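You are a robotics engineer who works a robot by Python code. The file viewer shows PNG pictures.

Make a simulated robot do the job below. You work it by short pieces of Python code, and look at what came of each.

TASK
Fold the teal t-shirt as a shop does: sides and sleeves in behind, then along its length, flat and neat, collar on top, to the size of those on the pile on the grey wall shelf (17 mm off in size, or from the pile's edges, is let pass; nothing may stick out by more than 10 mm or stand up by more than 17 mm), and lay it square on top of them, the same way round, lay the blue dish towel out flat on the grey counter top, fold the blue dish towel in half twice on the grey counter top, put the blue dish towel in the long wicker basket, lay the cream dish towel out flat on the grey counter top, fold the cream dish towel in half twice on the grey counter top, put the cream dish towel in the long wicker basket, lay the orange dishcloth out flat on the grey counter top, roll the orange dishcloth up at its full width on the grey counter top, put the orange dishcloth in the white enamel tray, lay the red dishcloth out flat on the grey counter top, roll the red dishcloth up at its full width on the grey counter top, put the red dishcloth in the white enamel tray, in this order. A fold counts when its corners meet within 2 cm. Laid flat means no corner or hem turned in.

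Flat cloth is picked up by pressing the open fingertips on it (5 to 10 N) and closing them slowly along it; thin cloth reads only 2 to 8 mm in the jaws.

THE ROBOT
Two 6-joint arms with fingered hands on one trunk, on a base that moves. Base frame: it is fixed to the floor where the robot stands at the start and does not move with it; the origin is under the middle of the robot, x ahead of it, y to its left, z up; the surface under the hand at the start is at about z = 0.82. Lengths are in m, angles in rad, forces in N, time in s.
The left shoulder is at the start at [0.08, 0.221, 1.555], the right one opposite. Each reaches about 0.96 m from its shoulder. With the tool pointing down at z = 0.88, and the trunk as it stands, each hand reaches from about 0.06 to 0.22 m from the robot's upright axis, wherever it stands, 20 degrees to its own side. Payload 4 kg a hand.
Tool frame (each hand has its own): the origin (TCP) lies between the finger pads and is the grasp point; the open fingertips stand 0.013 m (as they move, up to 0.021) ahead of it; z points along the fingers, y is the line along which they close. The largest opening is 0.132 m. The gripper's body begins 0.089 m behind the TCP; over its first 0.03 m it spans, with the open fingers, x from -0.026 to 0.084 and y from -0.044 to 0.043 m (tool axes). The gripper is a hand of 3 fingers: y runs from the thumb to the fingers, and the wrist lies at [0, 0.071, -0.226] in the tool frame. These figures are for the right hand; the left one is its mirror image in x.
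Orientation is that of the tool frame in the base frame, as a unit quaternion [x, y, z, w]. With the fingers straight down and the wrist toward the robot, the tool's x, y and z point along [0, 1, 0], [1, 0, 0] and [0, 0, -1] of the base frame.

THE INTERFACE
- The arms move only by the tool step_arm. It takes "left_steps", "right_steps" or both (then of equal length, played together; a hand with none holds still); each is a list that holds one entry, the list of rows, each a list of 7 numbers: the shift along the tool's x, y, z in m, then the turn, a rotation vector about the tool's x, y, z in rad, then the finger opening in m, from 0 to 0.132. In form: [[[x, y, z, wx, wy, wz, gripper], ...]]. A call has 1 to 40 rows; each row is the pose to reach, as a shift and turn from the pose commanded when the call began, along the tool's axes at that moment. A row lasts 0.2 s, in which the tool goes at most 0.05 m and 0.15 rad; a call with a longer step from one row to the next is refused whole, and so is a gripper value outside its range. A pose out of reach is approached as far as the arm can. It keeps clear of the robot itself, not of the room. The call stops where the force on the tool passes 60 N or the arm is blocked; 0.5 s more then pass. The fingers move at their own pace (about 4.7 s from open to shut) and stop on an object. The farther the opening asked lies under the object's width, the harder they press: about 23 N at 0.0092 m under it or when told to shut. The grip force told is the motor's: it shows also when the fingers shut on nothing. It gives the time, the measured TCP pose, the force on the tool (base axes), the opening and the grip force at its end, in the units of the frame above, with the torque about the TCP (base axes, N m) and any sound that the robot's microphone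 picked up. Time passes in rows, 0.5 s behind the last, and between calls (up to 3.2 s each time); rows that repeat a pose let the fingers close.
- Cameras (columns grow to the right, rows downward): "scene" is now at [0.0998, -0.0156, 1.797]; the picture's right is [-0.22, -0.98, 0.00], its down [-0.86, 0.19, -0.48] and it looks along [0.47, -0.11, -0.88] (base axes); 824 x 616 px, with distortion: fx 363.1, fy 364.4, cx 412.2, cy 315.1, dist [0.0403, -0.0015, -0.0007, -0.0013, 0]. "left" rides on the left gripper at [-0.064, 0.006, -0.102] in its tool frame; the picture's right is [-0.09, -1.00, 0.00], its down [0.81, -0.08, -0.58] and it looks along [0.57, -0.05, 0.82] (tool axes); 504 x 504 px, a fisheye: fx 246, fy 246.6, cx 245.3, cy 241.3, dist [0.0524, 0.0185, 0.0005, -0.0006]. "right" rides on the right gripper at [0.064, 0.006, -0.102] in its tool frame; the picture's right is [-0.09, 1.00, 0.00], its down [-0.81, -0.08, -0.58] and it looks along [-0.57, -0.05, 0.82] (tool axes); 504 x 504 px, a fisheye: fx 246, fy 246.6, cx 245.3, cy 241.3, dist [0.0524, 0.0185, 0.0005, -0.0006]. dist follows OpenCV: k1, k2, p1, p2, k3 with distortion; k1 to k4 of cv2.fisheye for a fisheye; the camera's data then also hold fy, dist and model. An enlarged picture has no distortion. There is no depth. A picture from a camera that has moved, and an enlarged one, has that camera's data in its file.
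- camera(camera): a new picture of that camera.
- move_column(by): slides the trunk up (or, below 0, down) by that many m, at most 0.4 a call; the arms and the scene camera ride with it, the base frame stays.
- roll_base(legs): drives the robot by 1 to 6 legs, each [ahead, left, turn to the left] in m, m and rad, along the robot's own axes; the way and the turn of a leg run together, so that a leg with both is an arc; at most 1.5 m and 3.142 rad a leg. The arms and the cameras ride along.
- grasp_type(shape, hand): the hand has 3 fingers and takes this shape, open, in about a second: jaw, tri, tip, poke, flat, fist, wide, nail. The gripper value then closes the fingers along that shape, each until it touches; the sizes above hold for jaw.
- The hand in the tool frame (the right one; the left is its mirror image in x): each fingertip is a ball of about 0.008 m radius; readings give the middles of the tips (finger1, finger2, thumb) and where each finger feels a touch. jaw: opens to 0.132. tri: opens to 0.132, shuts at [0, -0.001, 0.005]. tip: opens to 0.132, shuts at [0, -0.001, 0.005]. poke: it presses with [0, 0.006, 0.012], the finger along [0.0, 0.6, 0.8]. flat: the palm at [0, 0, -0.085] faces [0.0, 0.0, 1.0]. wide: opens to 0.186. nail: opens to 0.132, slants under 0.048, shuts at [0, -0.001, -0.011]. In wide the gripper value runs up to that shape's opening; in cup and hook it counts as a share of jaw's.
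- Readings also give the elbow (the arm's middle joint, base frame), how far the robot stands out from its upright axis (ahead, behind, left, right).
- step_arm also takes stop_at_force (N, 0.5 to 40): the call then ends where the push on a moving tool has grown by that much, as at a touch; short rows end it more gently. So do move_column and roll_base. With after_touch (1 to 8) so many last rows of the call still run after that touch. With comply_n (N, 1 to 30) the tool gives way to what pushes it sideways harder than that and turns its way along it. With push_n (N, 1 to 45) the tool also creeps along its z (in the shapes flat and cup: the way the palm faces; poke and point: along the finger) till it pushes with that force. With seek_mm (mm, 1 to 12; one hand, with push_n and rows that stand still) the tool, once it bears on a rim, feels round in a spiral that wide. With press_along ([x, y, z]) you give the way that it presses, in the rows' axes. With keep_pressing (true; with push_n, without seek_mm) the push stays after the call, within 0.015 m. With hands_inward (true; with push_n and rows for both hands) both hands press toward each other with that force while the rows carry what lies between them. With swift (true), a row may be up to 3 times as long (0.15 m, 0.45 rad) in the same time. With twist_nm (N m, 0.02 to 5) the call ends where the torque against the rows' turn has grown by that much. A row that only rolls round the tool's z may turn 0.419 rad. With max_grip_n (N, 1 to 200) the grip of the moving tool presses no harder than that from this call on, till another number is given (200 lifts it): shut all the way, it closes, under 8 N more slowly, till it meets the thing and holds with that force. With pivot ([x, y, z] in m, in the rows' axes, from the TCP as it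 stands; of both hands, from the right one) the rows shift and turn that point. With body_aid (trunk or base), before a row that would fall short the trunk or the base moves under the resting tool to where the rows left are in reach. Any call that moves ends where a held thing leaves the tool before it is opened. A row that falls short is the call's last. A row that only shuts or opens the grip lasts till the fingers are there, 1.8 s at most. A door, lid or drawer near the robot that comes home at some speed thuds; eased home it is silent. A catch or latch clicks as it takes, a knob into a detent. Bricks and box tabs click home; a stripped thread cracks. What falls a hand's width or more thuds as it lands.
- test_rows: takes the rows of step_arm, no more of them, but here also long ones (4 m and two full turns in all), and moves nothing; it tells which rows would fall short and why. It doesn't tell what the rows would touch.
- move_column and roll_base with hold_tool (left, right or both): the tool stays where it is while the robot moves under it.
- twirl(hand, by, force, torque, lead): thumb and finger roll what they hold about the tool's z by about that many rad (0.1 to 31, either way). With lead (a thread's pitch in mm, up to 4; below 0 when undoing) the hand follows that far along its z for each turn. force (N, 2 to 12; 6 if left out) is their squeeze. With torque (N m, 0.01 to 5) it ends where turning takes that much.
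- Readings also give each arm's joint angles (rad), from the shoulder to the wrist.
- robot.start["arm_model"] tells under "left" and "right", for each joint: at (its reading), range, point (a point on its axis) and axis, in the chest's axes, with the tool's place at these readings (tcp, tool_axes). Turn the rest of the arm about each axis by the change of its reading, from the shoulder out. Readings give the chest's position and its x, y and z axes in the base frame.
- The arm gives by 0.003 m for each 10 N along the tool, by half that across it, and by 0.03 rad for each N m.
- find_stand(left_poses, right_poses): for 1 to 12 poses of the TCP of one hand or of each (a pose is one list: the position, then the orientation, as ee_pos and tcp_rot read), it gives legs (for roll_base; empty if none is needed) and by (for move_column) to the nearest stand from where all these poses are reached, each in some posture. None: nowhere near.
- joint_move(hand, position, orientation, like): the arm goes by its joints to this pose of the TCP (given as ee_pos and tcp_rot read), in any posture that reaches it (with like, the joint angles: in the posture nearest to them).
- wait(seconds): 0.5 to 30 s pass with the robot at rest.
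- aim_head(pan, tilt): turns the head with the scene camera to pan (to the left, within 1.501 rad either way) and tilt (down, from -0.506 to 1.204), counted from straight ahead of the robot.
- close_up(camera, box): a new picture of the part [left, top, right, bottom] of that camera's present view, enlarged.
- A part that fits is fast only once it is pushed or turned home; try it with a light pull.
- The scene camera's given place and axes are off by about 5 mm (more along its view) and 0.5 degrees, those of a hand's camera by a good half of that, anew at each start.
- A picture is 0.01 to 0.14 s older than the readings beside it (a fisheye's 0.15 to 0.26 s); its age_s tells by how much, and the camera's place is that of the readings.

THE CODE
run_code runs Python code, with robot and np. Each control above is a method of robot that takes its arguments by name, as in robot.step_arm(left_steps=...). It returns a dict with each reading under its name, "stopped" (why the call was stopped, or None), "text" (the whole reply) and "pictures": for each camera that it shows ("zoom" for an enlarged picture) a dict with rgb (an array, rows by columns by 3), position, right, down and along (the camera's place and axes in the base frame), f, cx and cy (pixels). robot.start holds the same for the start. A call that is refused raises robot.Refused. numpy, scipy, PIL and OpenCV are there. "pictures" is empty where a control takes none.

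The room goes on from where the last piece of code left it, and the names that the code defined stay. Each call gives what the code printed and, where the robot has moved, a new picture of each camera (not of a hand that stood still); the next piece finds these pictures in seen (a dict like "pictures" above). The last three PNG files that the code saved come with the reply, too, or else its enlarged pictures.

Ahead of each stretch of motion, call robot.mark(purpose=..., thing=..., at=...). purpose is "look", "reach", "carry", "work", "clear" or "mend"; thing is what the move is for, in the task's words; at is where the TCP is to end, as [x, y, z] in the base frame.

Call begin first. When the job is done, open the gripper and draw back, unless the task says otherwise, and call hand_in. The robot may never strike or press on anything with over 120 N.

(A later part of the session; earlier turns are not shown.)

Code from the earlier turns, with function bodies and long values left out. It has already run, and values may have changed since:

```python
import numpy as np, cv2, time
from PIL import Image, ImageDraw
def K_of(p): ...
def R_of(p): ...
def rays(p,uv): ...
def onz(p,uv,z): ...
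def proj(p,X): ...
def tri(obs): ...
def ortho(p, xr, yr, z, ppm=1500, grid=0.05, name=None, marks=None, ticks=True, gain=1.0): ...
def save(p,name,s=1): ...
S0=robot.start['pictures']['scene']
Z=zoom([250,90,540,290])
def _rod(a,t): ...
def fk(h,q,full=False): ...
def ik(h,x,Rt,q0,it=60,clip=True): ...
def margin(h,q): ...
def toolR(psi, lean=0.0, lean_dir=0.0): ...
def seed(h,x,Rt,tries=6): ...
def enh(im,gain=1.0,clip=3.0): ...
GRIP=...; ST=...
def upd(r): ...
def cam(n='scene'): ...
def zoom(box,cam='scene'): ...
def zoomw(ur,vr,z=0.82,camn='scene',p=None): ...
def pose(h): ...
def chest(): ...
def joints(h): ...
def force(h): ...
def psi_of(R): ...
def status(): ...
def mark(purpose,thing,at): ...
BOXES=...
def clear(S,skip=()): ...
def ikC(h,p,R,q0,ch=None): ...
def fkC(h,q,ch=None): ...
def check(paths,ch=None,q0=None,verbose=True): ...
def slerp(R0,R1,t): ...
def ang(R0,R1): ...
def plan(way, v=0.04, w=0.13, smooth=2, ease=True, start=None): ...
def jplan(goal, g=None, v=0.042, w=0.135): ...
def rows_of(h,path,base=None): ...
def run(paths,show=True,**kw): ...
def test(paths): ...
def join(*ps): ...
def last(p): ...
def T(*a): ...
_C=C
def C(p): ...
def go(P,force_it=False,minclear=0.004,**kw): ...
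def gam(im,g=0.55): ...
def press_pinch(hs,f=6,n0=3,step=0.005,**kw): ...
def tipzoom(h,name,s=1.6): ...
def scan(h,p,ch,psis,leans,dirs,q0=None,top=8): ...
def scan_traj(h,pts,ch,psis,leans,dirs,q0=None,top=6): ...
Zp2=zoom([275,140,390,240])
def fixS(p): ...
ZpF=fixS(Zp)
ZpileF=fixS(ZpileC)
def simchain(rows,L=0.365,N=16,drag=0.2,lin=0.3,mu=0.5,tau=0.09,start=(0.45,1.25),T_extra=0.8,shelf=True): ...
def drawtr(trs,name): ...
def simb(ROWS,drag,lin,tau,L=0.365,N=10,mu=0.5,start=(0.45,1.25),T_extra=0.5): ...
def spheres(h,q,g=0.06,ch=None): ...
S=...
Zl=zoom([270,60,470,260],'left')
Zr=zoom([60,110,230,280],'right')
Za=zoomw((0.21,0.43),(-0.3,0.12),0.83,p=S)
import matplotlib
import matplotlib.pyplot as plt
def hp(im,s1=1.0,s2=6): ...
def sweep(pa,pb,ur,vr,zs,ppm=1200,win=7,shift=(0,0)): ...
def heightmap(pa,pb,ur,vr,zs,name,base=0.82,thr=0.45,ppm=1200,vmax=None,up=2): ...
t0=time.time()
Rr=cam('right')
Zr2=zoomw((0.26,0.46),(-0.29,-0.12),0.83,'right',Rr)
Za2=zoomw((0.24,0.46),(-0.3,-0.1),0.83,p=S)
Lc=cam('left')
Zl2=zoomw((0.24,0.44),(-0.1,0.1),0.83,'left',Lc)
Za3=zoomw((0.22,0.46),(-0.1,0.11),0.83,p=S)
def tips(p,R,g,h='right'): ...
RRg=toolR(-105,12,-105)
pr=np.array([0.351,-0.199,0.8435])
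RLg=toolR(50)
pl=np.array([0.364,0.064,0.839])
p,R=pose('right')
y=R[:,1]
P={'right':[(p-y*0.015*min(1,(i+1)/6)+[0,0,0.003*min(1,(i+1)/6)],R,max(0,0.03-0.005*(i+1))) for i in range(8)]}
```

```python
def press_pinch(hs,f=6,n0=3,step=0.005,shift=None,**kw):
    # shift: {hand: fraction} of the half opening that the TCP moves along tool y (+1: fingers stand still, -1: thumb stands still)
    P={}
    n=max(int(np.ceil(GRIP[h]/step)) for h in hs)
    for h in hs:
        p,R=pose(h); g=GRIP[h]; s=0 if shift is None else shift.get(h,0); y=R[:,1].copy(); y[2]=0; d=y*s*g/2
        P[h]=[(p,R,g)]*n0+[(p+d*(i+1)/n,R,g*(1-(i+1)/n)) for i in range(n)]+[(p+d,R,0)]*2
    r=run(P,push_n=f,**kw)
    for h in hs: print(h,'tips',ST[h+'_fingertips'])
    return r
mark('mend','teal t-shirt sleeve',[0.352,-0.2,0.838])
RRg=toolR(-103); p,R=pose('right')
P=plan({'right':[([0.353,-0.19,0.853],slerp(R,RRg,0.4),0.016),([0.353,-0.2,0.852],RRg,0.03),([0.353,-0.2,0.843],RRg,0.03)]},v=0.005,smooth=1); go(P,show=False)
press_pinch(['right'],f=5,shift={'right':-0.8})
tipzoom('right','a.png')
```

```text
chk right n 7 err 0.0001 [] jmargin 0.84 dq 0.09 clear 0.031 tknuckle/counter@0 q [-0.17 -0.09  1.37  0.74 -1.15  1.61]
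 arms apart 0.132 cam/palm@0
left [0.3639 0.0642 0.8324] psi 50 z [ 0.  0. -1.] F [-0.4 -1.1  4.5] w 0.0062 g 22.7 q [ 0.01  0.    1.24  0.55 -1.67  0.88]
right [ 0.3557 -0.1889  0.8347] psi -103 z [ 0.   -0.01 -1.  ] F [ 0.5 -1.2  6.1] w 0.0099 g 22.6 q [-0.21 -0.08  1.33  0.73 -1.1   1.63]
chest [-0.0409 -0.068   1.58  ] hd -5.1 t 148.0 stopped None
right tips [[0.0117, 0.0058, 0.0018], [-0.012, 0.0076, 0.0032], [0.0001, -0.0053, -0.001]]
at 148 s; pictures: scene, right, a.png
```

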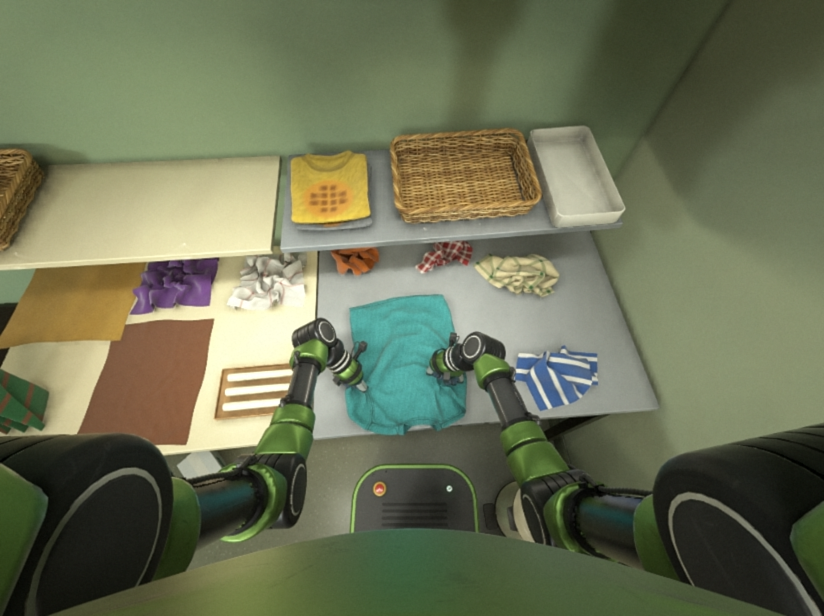

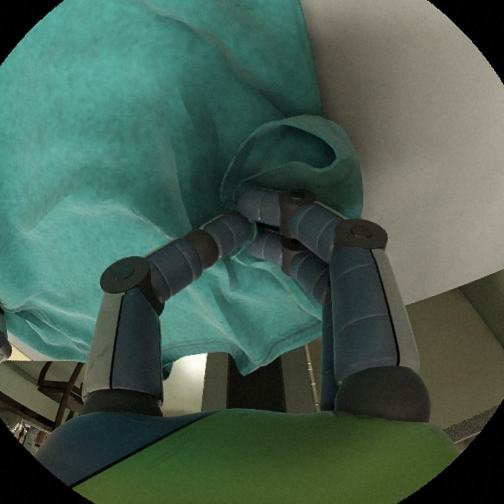

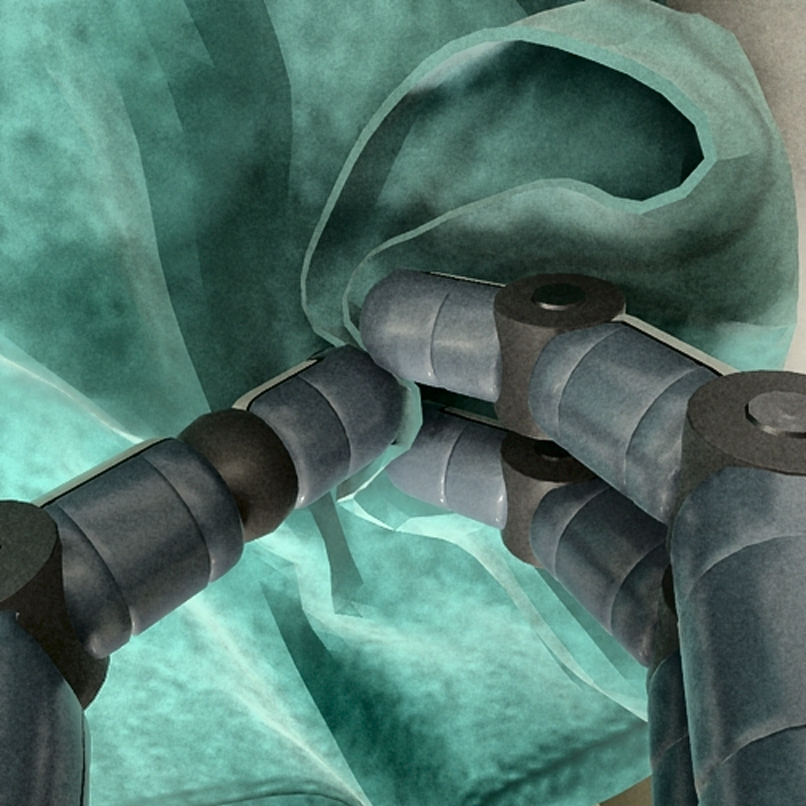

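```python
mark('work','teal t-shirt sleeves',[0.335,-0.27,0.895])
P=plan({'left':[([0.364,0.068,0.86],toolR(55),0),([0.36,0.085,0.885],toolR(65),0)],'right':[([0.353,-0.2,0.865],toolR(-103),0),([0.338,-0.26,0.895],toolR(-100,10,80),0)]},v=0.015); go(P)
S=cam(); Zs=zoomw((0.2,0.5),(-0.36,0.16),0.84,p=S); save(enh(Zs['rgb'],clip=2),'a.png',1.5)
```

```text
chk left n 9 err 0.0001 [] jmargin 0.29 dq 0.05 clear 0.032 tknuckle/counter@0 q [ 0.1  -0.09  1.5   0.63 -1.72  1.12]
 chk right n 9 err 0.0001 [] jmargin 0.51 dq 0.07 clear 0.034 tknuckle/counter@0 q [ 0.15 -0.15  1.54  0.87 -1.5   1.39]
 arms apart 0.144 tknuckle/tknuckle@0
left [0.3604 0.085  0.884 ] psi 65 z [-0.01  0.   -1.  ] F [-0.3 -1.4 -0.2] w 0.0061 g 23.1 q [ 0.1  -0.1   1.5   0.62 -1.73  1.12]
right [ 0.3384 -0.2598  0.8926] psi -100 z [ 0.03  0.18 -0.98] F [1.5 0.3 0.6] w 0.0093 g 23.3 q [ 0.15 -0.15  1.54  0.88 -1.5   1.38]
chest [-0.0401 -0.0679  1.5799] hd -5.1 t 150.4 stopped None
at 151 s; pictures: scene, right, left, a.png
```

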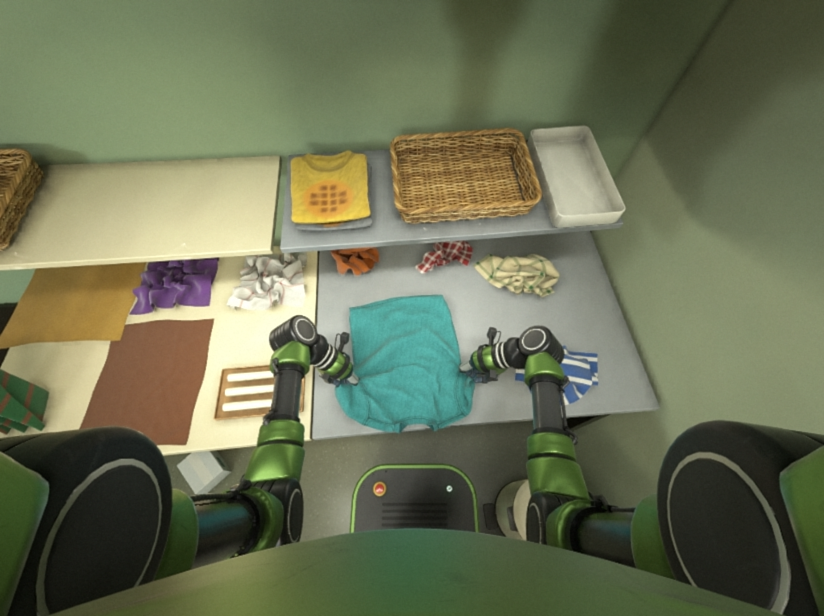

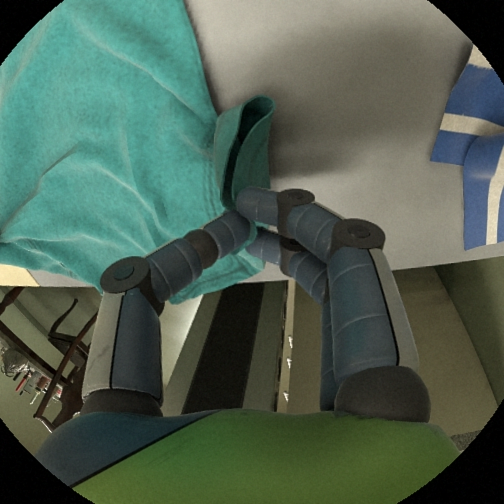

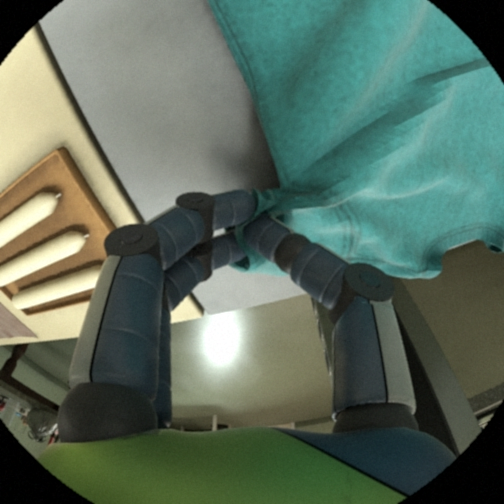

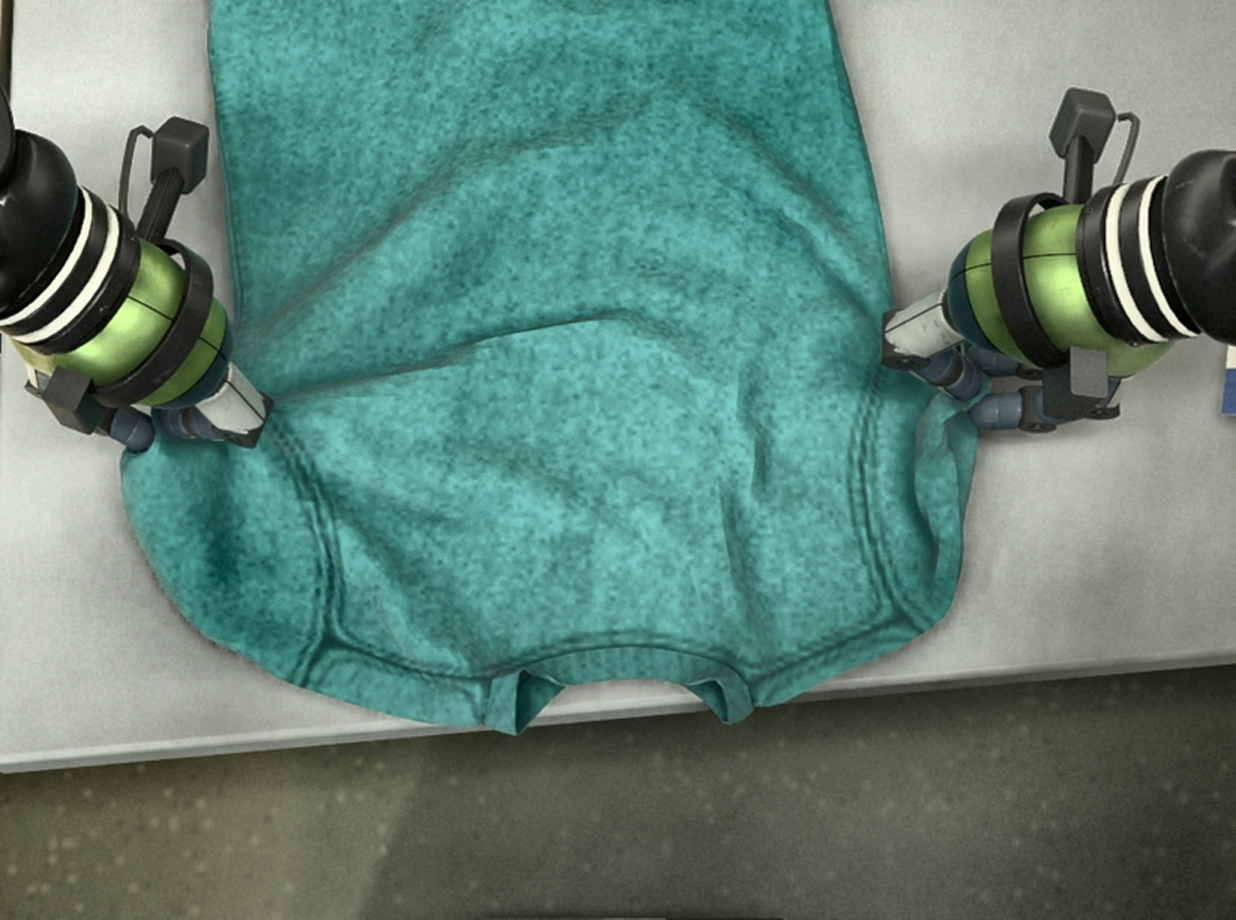

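```python
mark('work','teal t-shirt sleeves',[0.322,-0.318,0.845])
P=plan({'left':[([0.345,0.08,0.905],toolR(65,12,150),0),([0.335,0.082,0.91],toolR(70,22,150),0)],'right':[([0.328,-0.30,0.875],toolR(-85,18,90),0),([0.322,-0.318,0.847],toolR(-75,20,100),0)]},v=0.015); go(P)
S=cam(); Zs=zoomw((0.2,0.45),(-0.05,0.18),0.86,p=S); save(enh(Zs['rgb'],clip=2),'a.png',1.3)
tipzoom('left','b.png')
```

```text
chk left n 8 err 0.0001 [] jmargin 0.11 dq 0.07 clear 0.064 fknuckle/candles@0 q [-0.02  0.02  1.42  0.56 -1.9   1.52]
 chk right n 8 err 0.0000 [] jmargin 0.14 dq 0.11 clear 0.023 fknuckle/counter@7 q [ 0.36  0.11  1.03  0.77 -1.87  0.79]
 arms apart 0.232 tknuckle/tknuckle@0
left [0.3347 0.0815 0.9097] psi 69 z [-0.32  0.18 -0.93] F [ 0.3 -1.4 -0.3] w 0.0061 g 23.0 q [-0.01  0.    1.44  0.56 -1.9   1.52]
right [ 0.3215 -0.3182  0.847 ] psi -75 z [-0.06  0.34 -0.94] F [1.9 0.7 2.3] w 0.0091 g 23.3 q [ 0.36  0.1   1.05  0.77 -1.88  0.79]
chest [-0.0395 -0.0683  1.5799] hd -5.1 t 153.3 stopped None
at 154 s; pictures: scene, right, left, a.png, b.png
```

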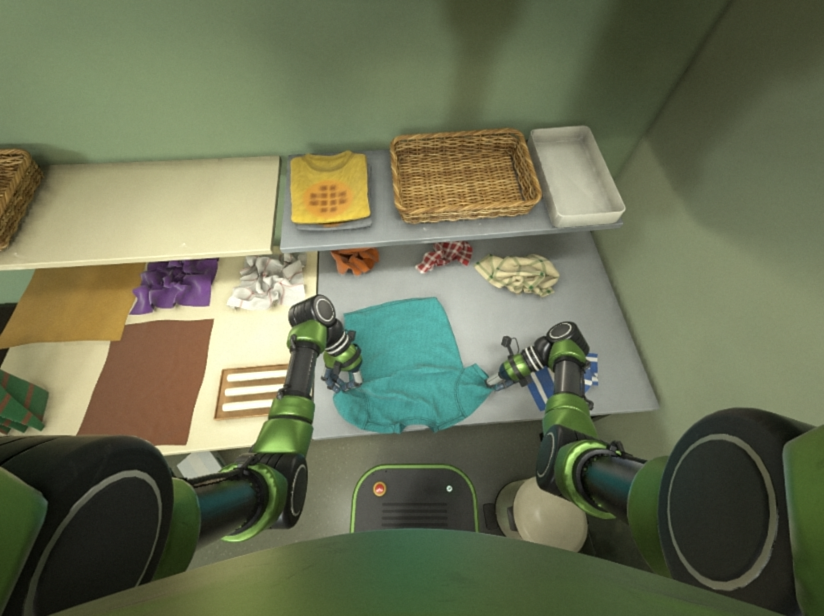

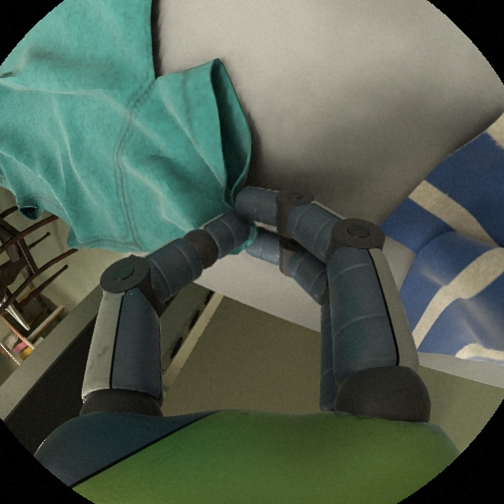

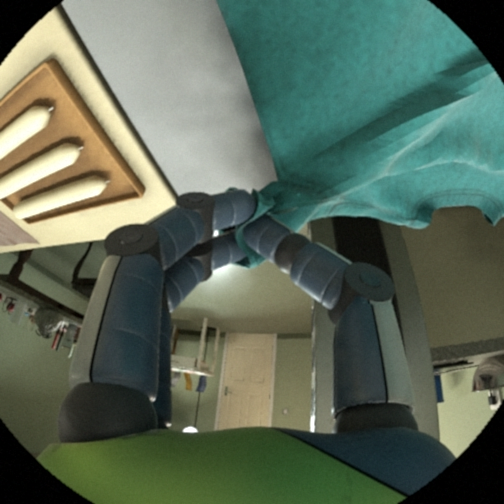

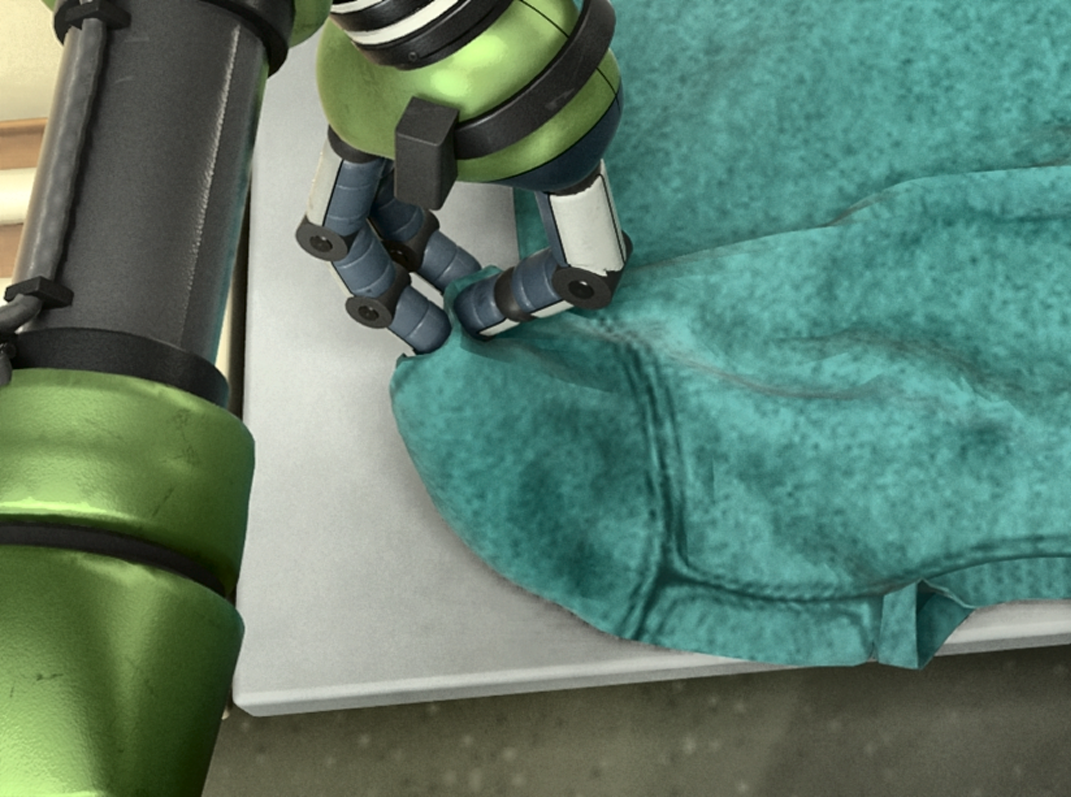

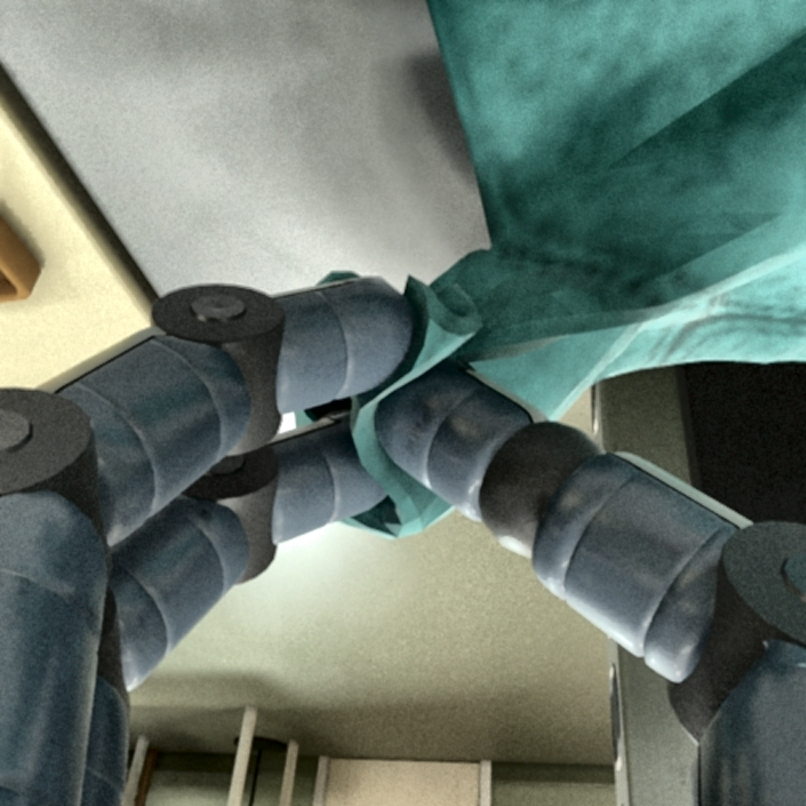

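```python
Zl=zoom([140,130,360,330],'left'); v=rays(Zl,np.array([340,272])/1.6)[0]
for t in (0.14,0.16,0.18,0.2): print(Zl['position']+t*v)
mark('work','teal t-shirt sleeves',[0.375,0.085,0.845])
P=plan({'left':[([0.315,0.105,0.897],toolR(70,22,150),0),([0.32,0.105,0.872],toolR(68,20,150),0),([0.375,0.085,0.848],toolR(62,12,150),0)]},v=0.014); go(P)
S=cam(); Zs=zoomw((0.2,0.66),(-0.36,0.18),0.83,p=S)
ortho(Zs,(0.18,0.68),(-0.38,0.18),0.825,1800,name='b.png')
tipzoom('left','a.png')
```

```text
[0.338  0.0908 0.8814]
[0.3254 0.0969 0.8671]
[0.3128 0.1029 0.8528]
[0.3002 0.1089 0.8385]
 chk left n 11 err 0.0000 [] jmargin 0.11 dq 0.05 clear 0.041 fknuckle/counter@10 q [ 0.03  0.11  1.14  0.54 -1.73  1.17]
 arms apart 0.289 tknuckle/tknuckle@0
left [0.3752 0.0856 0.8476] psi 62 z [-0.18  0.11 -0.98] F [-0.4 -1.2  0. ] w 0.0061 g 23.2 q [ 0.04  0.1   1.15  0.54 -1.73  1.17]
right [ 0.3217 -0.3184  0.8469] psi -75 z [-0.06  0.34 -0.94] F [1.6 1.  2.3] w 0.009 g 22.8 q [ 0.36  0.1   1.05  0.77 -1.88  0.79]
chest [-0.0393 -0.0683  1.5799] hd -5.1 t 160.9 stopped None
at 162 s; pictures: scene, left, b.png, a.png
```

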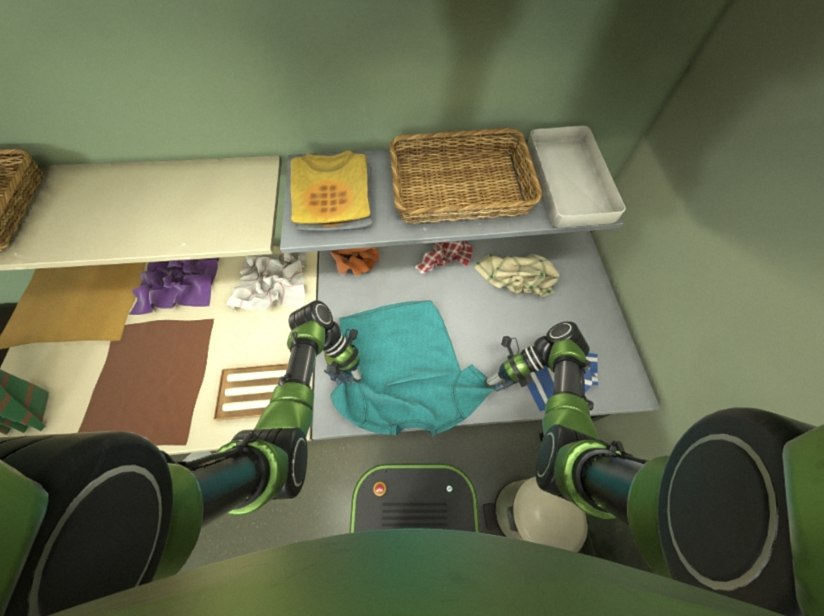

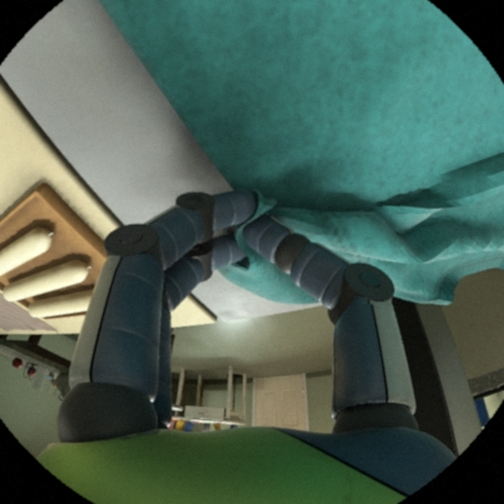

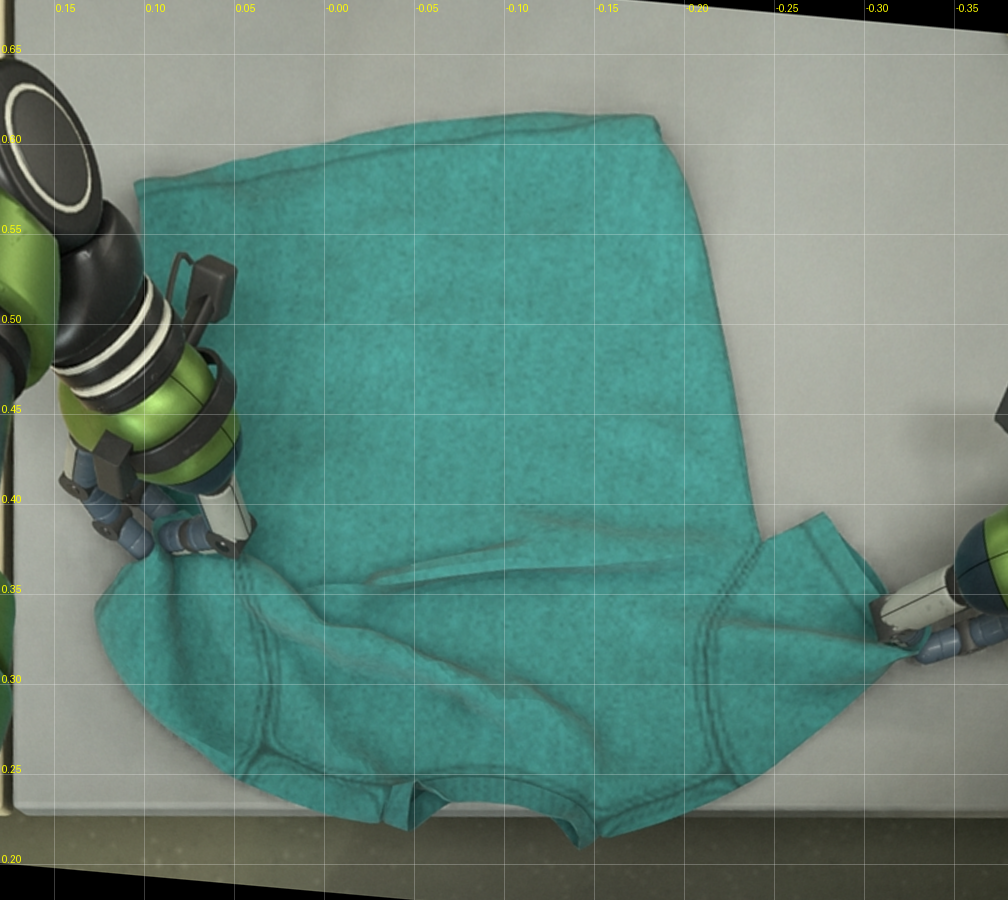

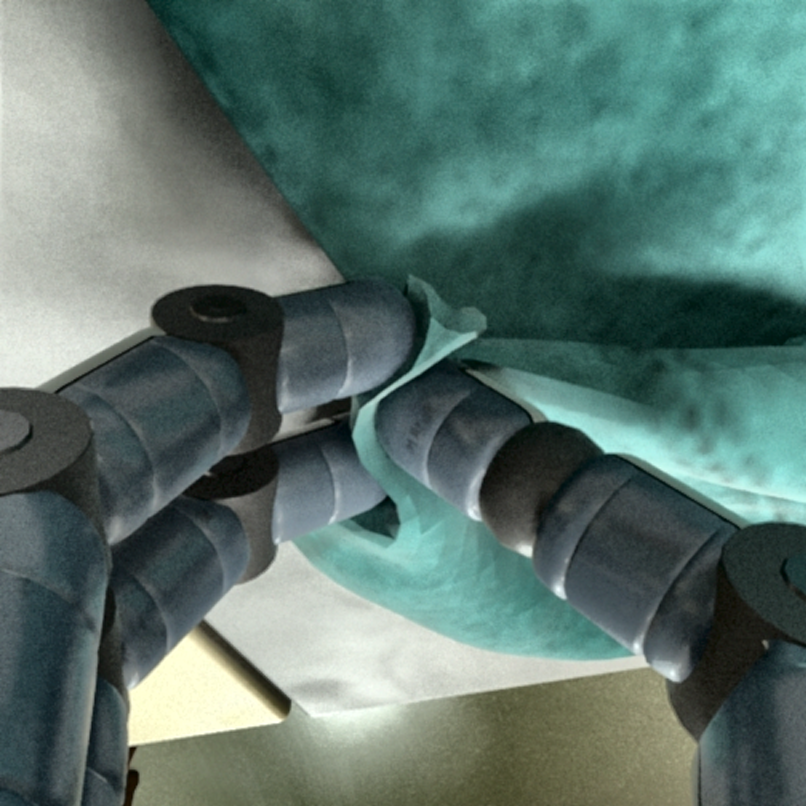

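```python
BOXES['shelf']=([0.56,-0.61,1.127],[0.87,0.175,1.17])
def release(hs,g=0.024,n=3):
    P={}
    for h in hs:
        p,R=pose(h); P[h]=[(p,R,g*(i+1)/n if i<n-1 else g) for i in range(n)]
        P[h][0]=(p,R,max(0.014,P[h][0][2]))
    return P
def ok(P):
    r=robot.test_rows(**{h+'_steps':[rows_of(h,Q[:40])] for h,Q in P.items()})
    if 'every row is in reach' not in r['text']: print(r['text'][:500]); return False
    return True
_go=go
def go(P,**kw):
    if not ok(P): check(P); raise RuntimeError('test_rows says no')
    return _go(P,**kw)
mark('clear','teal t-shirt',[0.42,-0.33,1.1])
P=release(['left','right']); pl,RL=pose('left'); pr,RR=pose('right')
P=join(P,plan({'left':[(pl+[0,0.006,0.03],RL,0.028),([0.43,0.17,1.12],toolR(105,20,-20),0.03)],'right':[(pr+[0,-0.012,0.03],RR,0.028),([0.42,-0.34,1.12],toolR(-105,20,20),0.03)]},v=[0.018,0.045],start=last(P)))
go(P,show=False)
r=upd(robot.move_column(by=1.37-ST['chest position'][2])); status()
S=cam(); Zs=zoomw((0.2,0.66),(-0.36,0.18),0.83,p=S)
ortho(Zs,(0.18,0.68),(-0.38,0.18),0.825,1800,name='b.png')
```

```text
chk left n 14 err 0.0000 [] jmargin 0.15 dq 0.15 clear 0.041 fknuckle/counter@0 q [ 0.48 -0.14  2.16  0.95 -1.75  1.65]
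 chk right n 14 err 0.0001 [] jmargin 0.04 dq 0.15 clear 0.021 fknuckle/counter@2 q [ 0.33 -0.05  2.07  0.96 -1.76  1.63]
 arms apart 0.286 tknuckle/tknuckle@2
left [0.4299 0.1704 0.9108] psi 103 z [ 0.32 -0.12 -0.94] F [-0.2 -0.7  0.4] w 0.0286 g 0.1 q [ 0.49 -0.14  2.17  0.95 -1.76  1.64]
right [ 0.4192 -0.3398  0.9114] psi -104 z [ 0.32  0.12 -0.94] F [ 0.3  0.2 -0.1] w 0.028 g 0.0 q [ 0.33 -0.06  2.08  0.96 -1.77  1.64]
chest [-0.0399 -0.0678  1.3706] hd -5.1 t 170.1 stopped None
at 170 s; pictures: scene, right, left, b.png
```

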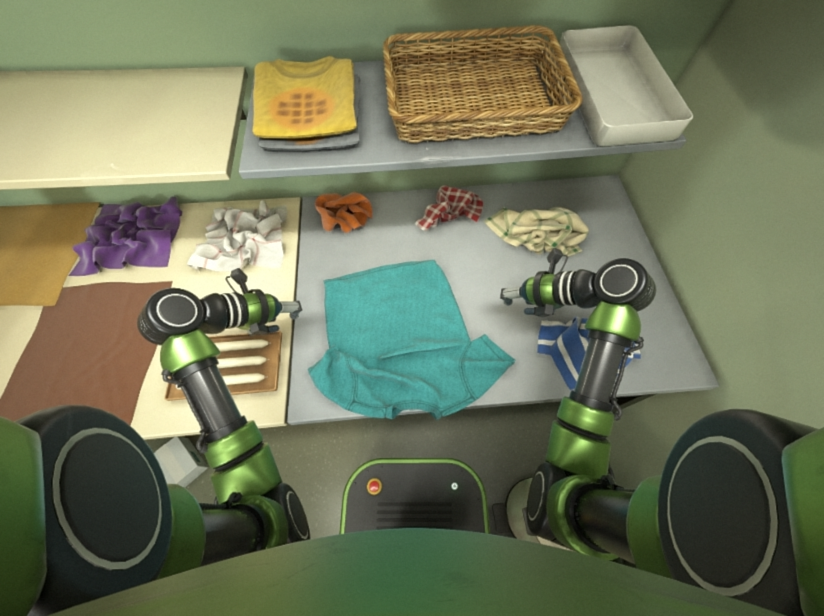

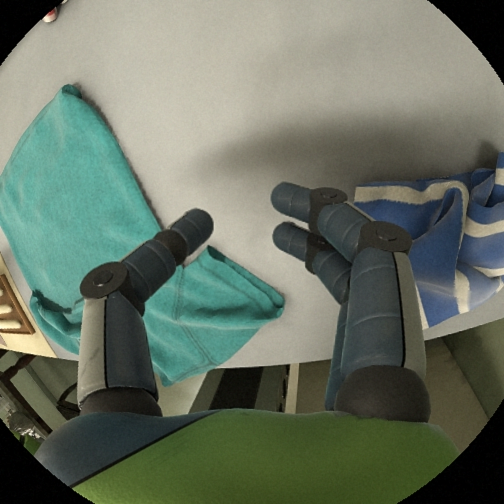

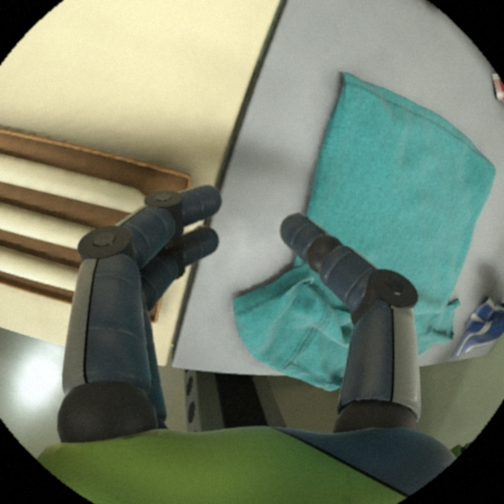

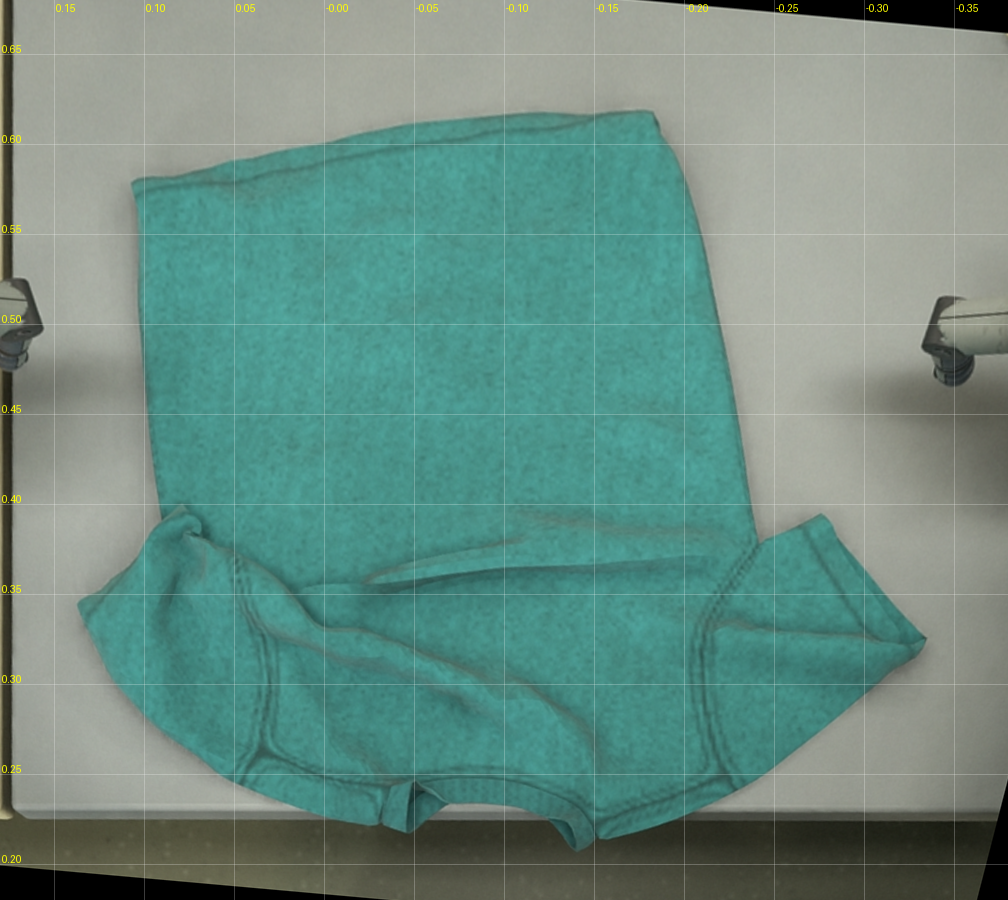

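```python
def edgeR(psi,fwd=0.,thumb_down=0.,side=1):
    # closing line along psi; fwd: lean about that line so the fingers point away from the robot; thumb_down: lean toward +y
    R=toolR(psi); y=R[:,1].copy(); d=np.array([y[1],-y[0],0.]); d=d if d[0]>=0 else -d
    R=_rod(np.cross([0,0,-1.],d),np.radians(fwd))@R
    return _rod(np.cross([0,0,-1.],y),np.radians(thumb_down))@R
RLg=edgeR(92,14,4); RRg=edgeR(-78,14,4)
pl=np.array([0.560,0.096,0.841]); pr=np.array([0.593,-0.186,0.841])
print(tips(pl,RLg,0.032),tips(pr,RRg,0.032))
mark('reach','teal t-shirt hem corners',pr)
P=plan({'left':[(pl+[-0.015,0.005,0.022],RLg,0.032),(pl,RLg,0.032)],'right':[(pr+[-0.015,-0.01,0.022],RRg,0.032),(pr,RRg,0.032)]},v=[0.04,0.015]); go(P)
tipzoom('left','a.png'); tipzoom('right','b.png')
```

```text
[array([0.5487, 0.1201, 0.8349]), array([0.572 , 0.1205, 0.8407]), array([0.5618, 0.0714, 0.8354])] [array([ 0.6106, -0.2069,  0.8407]), array([ 0.5879, -0.2121,  0.8349]), array([ 0.5888, -0.1617,  0.8354])]
 chk left n 10 err 0.0000 [] jmargin 0.26 dq 0.08 clear 0.016 wrist/shelf2@6 q [ 0.1   0.19  1.65  0.62 -1.59  1.59]
 chk right n 10 err 0.0000 [] jmargin 0.25 dq 0.13 clear -0.003 wrist/shelf@6 q [-0.17  0.44  1.3   0.65 -1.59  1.41]
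 arms apart 0.138 tknuckle/tknuckle@9
Traceback (most recent call last):
  File "code62", line 11, in <module>
    P=plan({'left':[(pl+[-0.015,0.005,0.022],RLg,0.032),(pl,RLg,0.032)],'right':[(pr+[-0.015,-0.01,0.022],RRg,0.032),(pr,RRg,0.032)]},v=[0.04,0.015]); go(P)
                                                                                                                                                       ~~^^^
  File "code61", line 16, in go
    return _go(P,**kw)
  File "code20", line 6, in go
    raise RuntimeError('not run: '+str(bad))
RuntimeError: not run: ['right']
at 170 s; pictures: scene
```

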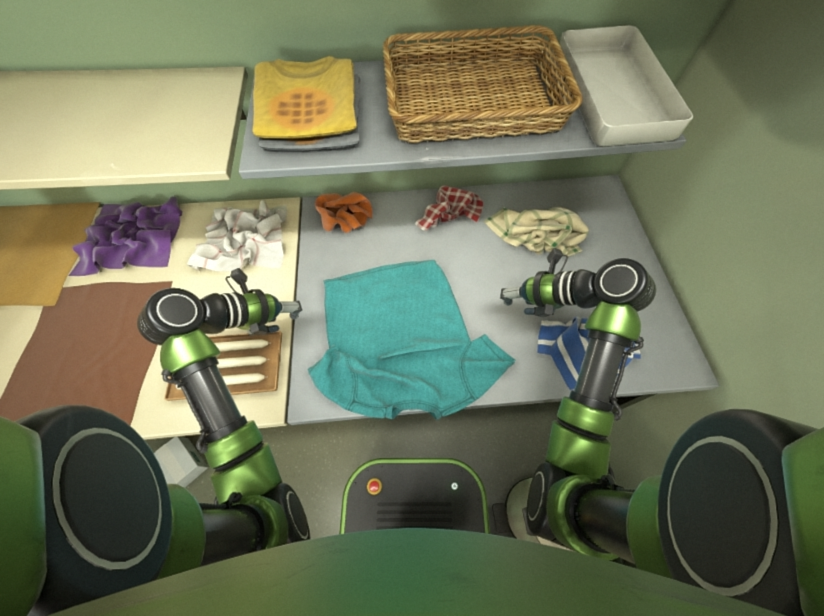

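```python
Zsh=zoom([215,45,415,195]); save(Zsh,'a.png',1.5)
Zbk=zoom([370,15,700,175]); save(Zbk,'b.png',1.5)
Zbk0=fixS(_C(Z)); 
```

```text
at 170 s; pictures: a.png, b.png
```

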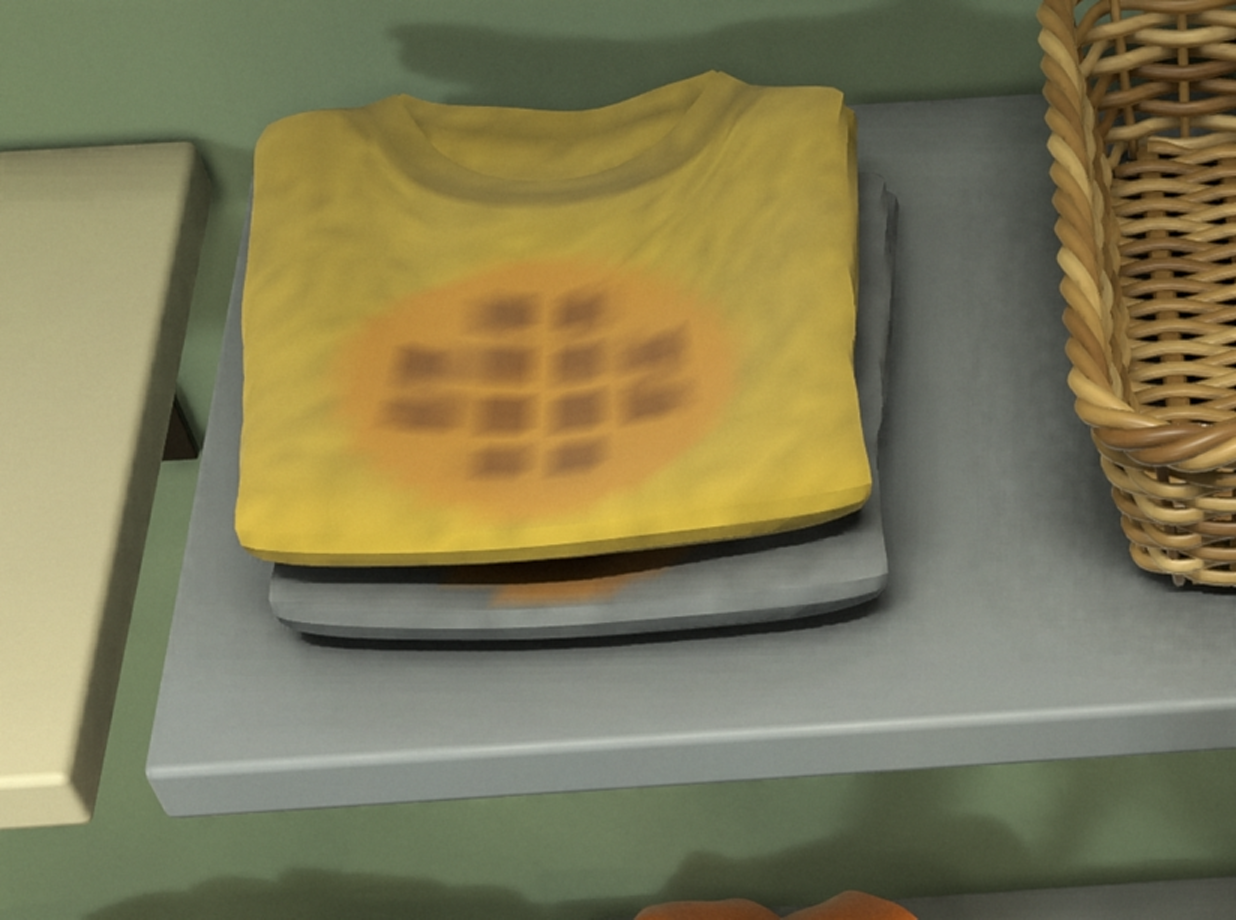

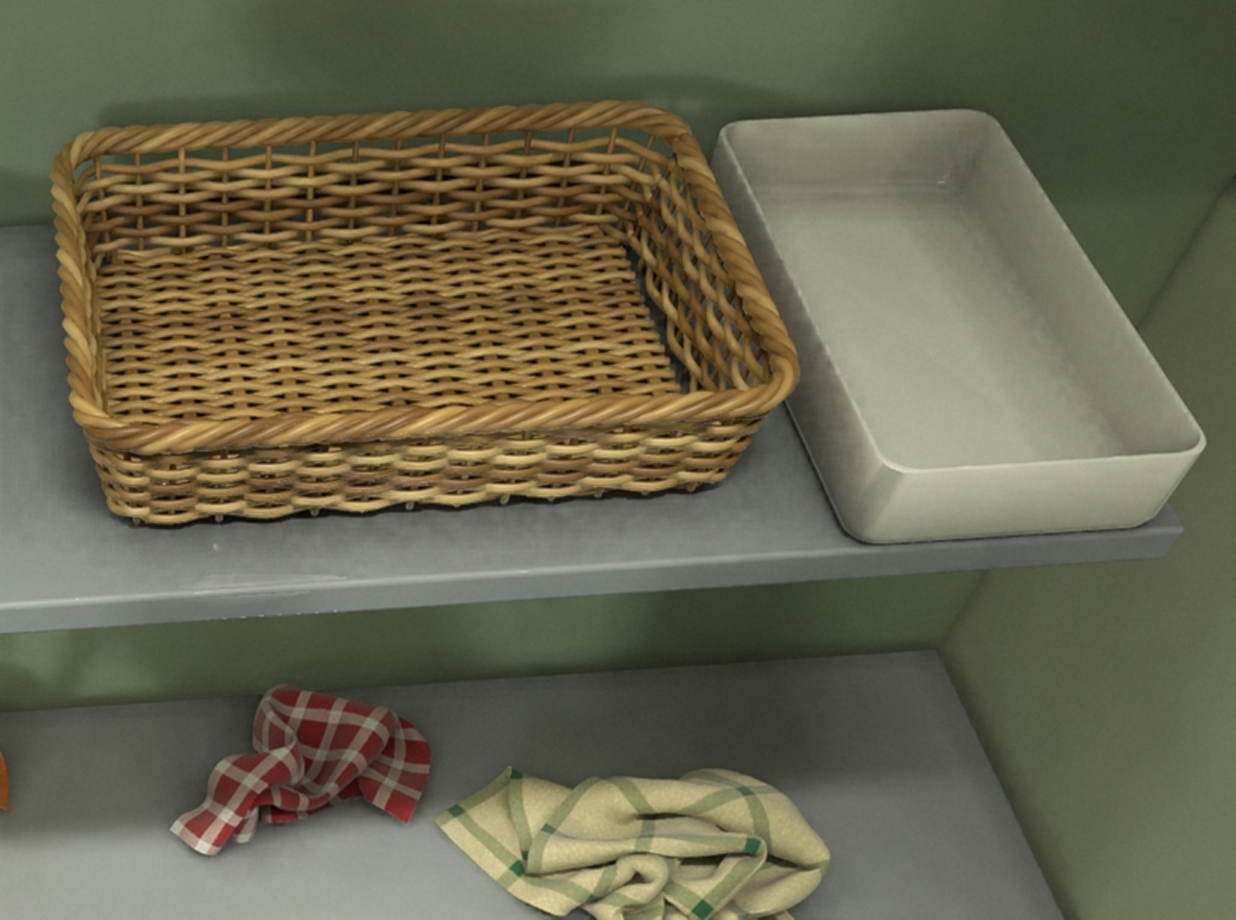

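```python
def t3(n,*a): X,r=T(*a); print(n,X,r.max())
t3('shelf FL top',(Zsh,(148,770),1.5),(ZpF,(187,835),1.5),(fixS(_C(S0)),(189,331),1))
t3('shelf FL bot',(Zsh,(167,815),1.5),(ZpF,(207,877),1.5))
t3('shelf FR top',(Zbk,(1184,529),1.5),(Zbk0,(746,297),1))
t3('shelf2 FR top',(Zsh,(68,780),1.5),(ZpF,(100,845),1.5))
t3('print',(Zsh,(545,388),1.5),(Zp2,(590,540),1.5),(ZpileF,(403,338),1))
t3('collarL',(Zsh,(402,95),1.5),(Zp2,(395,128),1.5),(ZpileF,(217,167),1))
t3('collarR',(Zsh,(716,71),1.5),(Zp2,(768,96),1.5),(ZpileF,(408,92),1))
t3('backR',(Zsh,(840,89),1.5),(Zp2,(918,135),1.5),(ZpileF,(497,88),1))
t3('backL',(Zsh,(260,135),1.5),(Zp2,(240,192),1.5),(ZpileF,(140,224),1))
t3('frontL',(Zsh,(238,540),1.5),(Zp2,(241,735),1.5),(ZpileF,(256,497),1))
t3('frontR',(Zsh,(871,487),1.5),(Zp2,(963,672),1.5),(ZpileF,(628,343),1))
t3('greyR',(Zsh,(887,575),1.5),(Zp2,(980,760),1.5),(ZpileF,(651,380),1))
t3('tray FL',(Zbk,(897,468),1.5),(Zbk0,(594,322),1)); t3('tray FR',(Zbk,(1203,443),1.5),(Zbk0,(739,262),1))
t3('tray BL',(Zbk,(724,128),1.5),(Zbk0,(429,134),1)); t3('tray BR',(Zbk,(985,113),1.5),(Zbk0,(562,86),1))
t3('basket FL',(Zbk,(100,425),1.5),(Zbk0,(155,445),1)); t3('basket FR',(Zbk,(788,385),1.5),(Zbk0,(522,305),1))
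t3('basket BL',(Zbk,(72,145),1.5),(Zbk0,(63,263),1)); t3('basket BR',(Zbk,(665,113),1.5),(Zbk0,(398,146),1))
print('counter BR',onz(Zbk,np.array([936,650])/1.5,0.82))
ortho(Zp2,(0.56,0.9),(-0.13,0.2),1.193,2800,name='a.png',grid=0.02)
```

```text
shelf FL top [0.5689 0.1667 1.1783] 0.0019
shelf FL bot [0.5796 0.1719 1.1534] 0.0005
shelf FR top [ 0.5778 -0.6007  1.171 ] 0.0005
shelf2 FR top [0.5833 0.1954 1.1641] 0.0001
print [0.6836 0.0588 1.2027] 0.0013
collarL [0.8384 0.1115 1.2   ] 0.0013
collarR [0.8423 0.0135 1.2   ] 0.001
backR [ 0.8115 -0.0269  1.2092] 0.0013
backL [0.8134 0.1508 1.204 ] 0.0012
frontL [0.6336 0.1412 1.1974] 0.0008
frontR [ 0.6292 -0.0314  1.2047] 0.002
greyR [ 0.6221 -0.0328  1.1828] 0.0015
tray FL [ 0.5895 -0.4507  1.2037] 0.0014
tray FR [ 0.5794 -0.5814  1.2143] 0.0
tray BL [ 0.8506 -0.443   1.2132] 0.0001
tray BR [ 0.8495 -0.5826  1.2145] 0.0
basket FL [ 0.6332 -0.0989  1.2161] 0.0009
basket FR [ 0.6052 -0.3922  1.2352] 0.0021
basket BL [ 0.8272 -0.1009  1.2324] 0.0011
basket BR [ 0.8174 -0.3952  1.2379] 0.0004
counter BR [ 0.8757 -0.7648  0.82  ]
at 170 s; pictures: a.png
```

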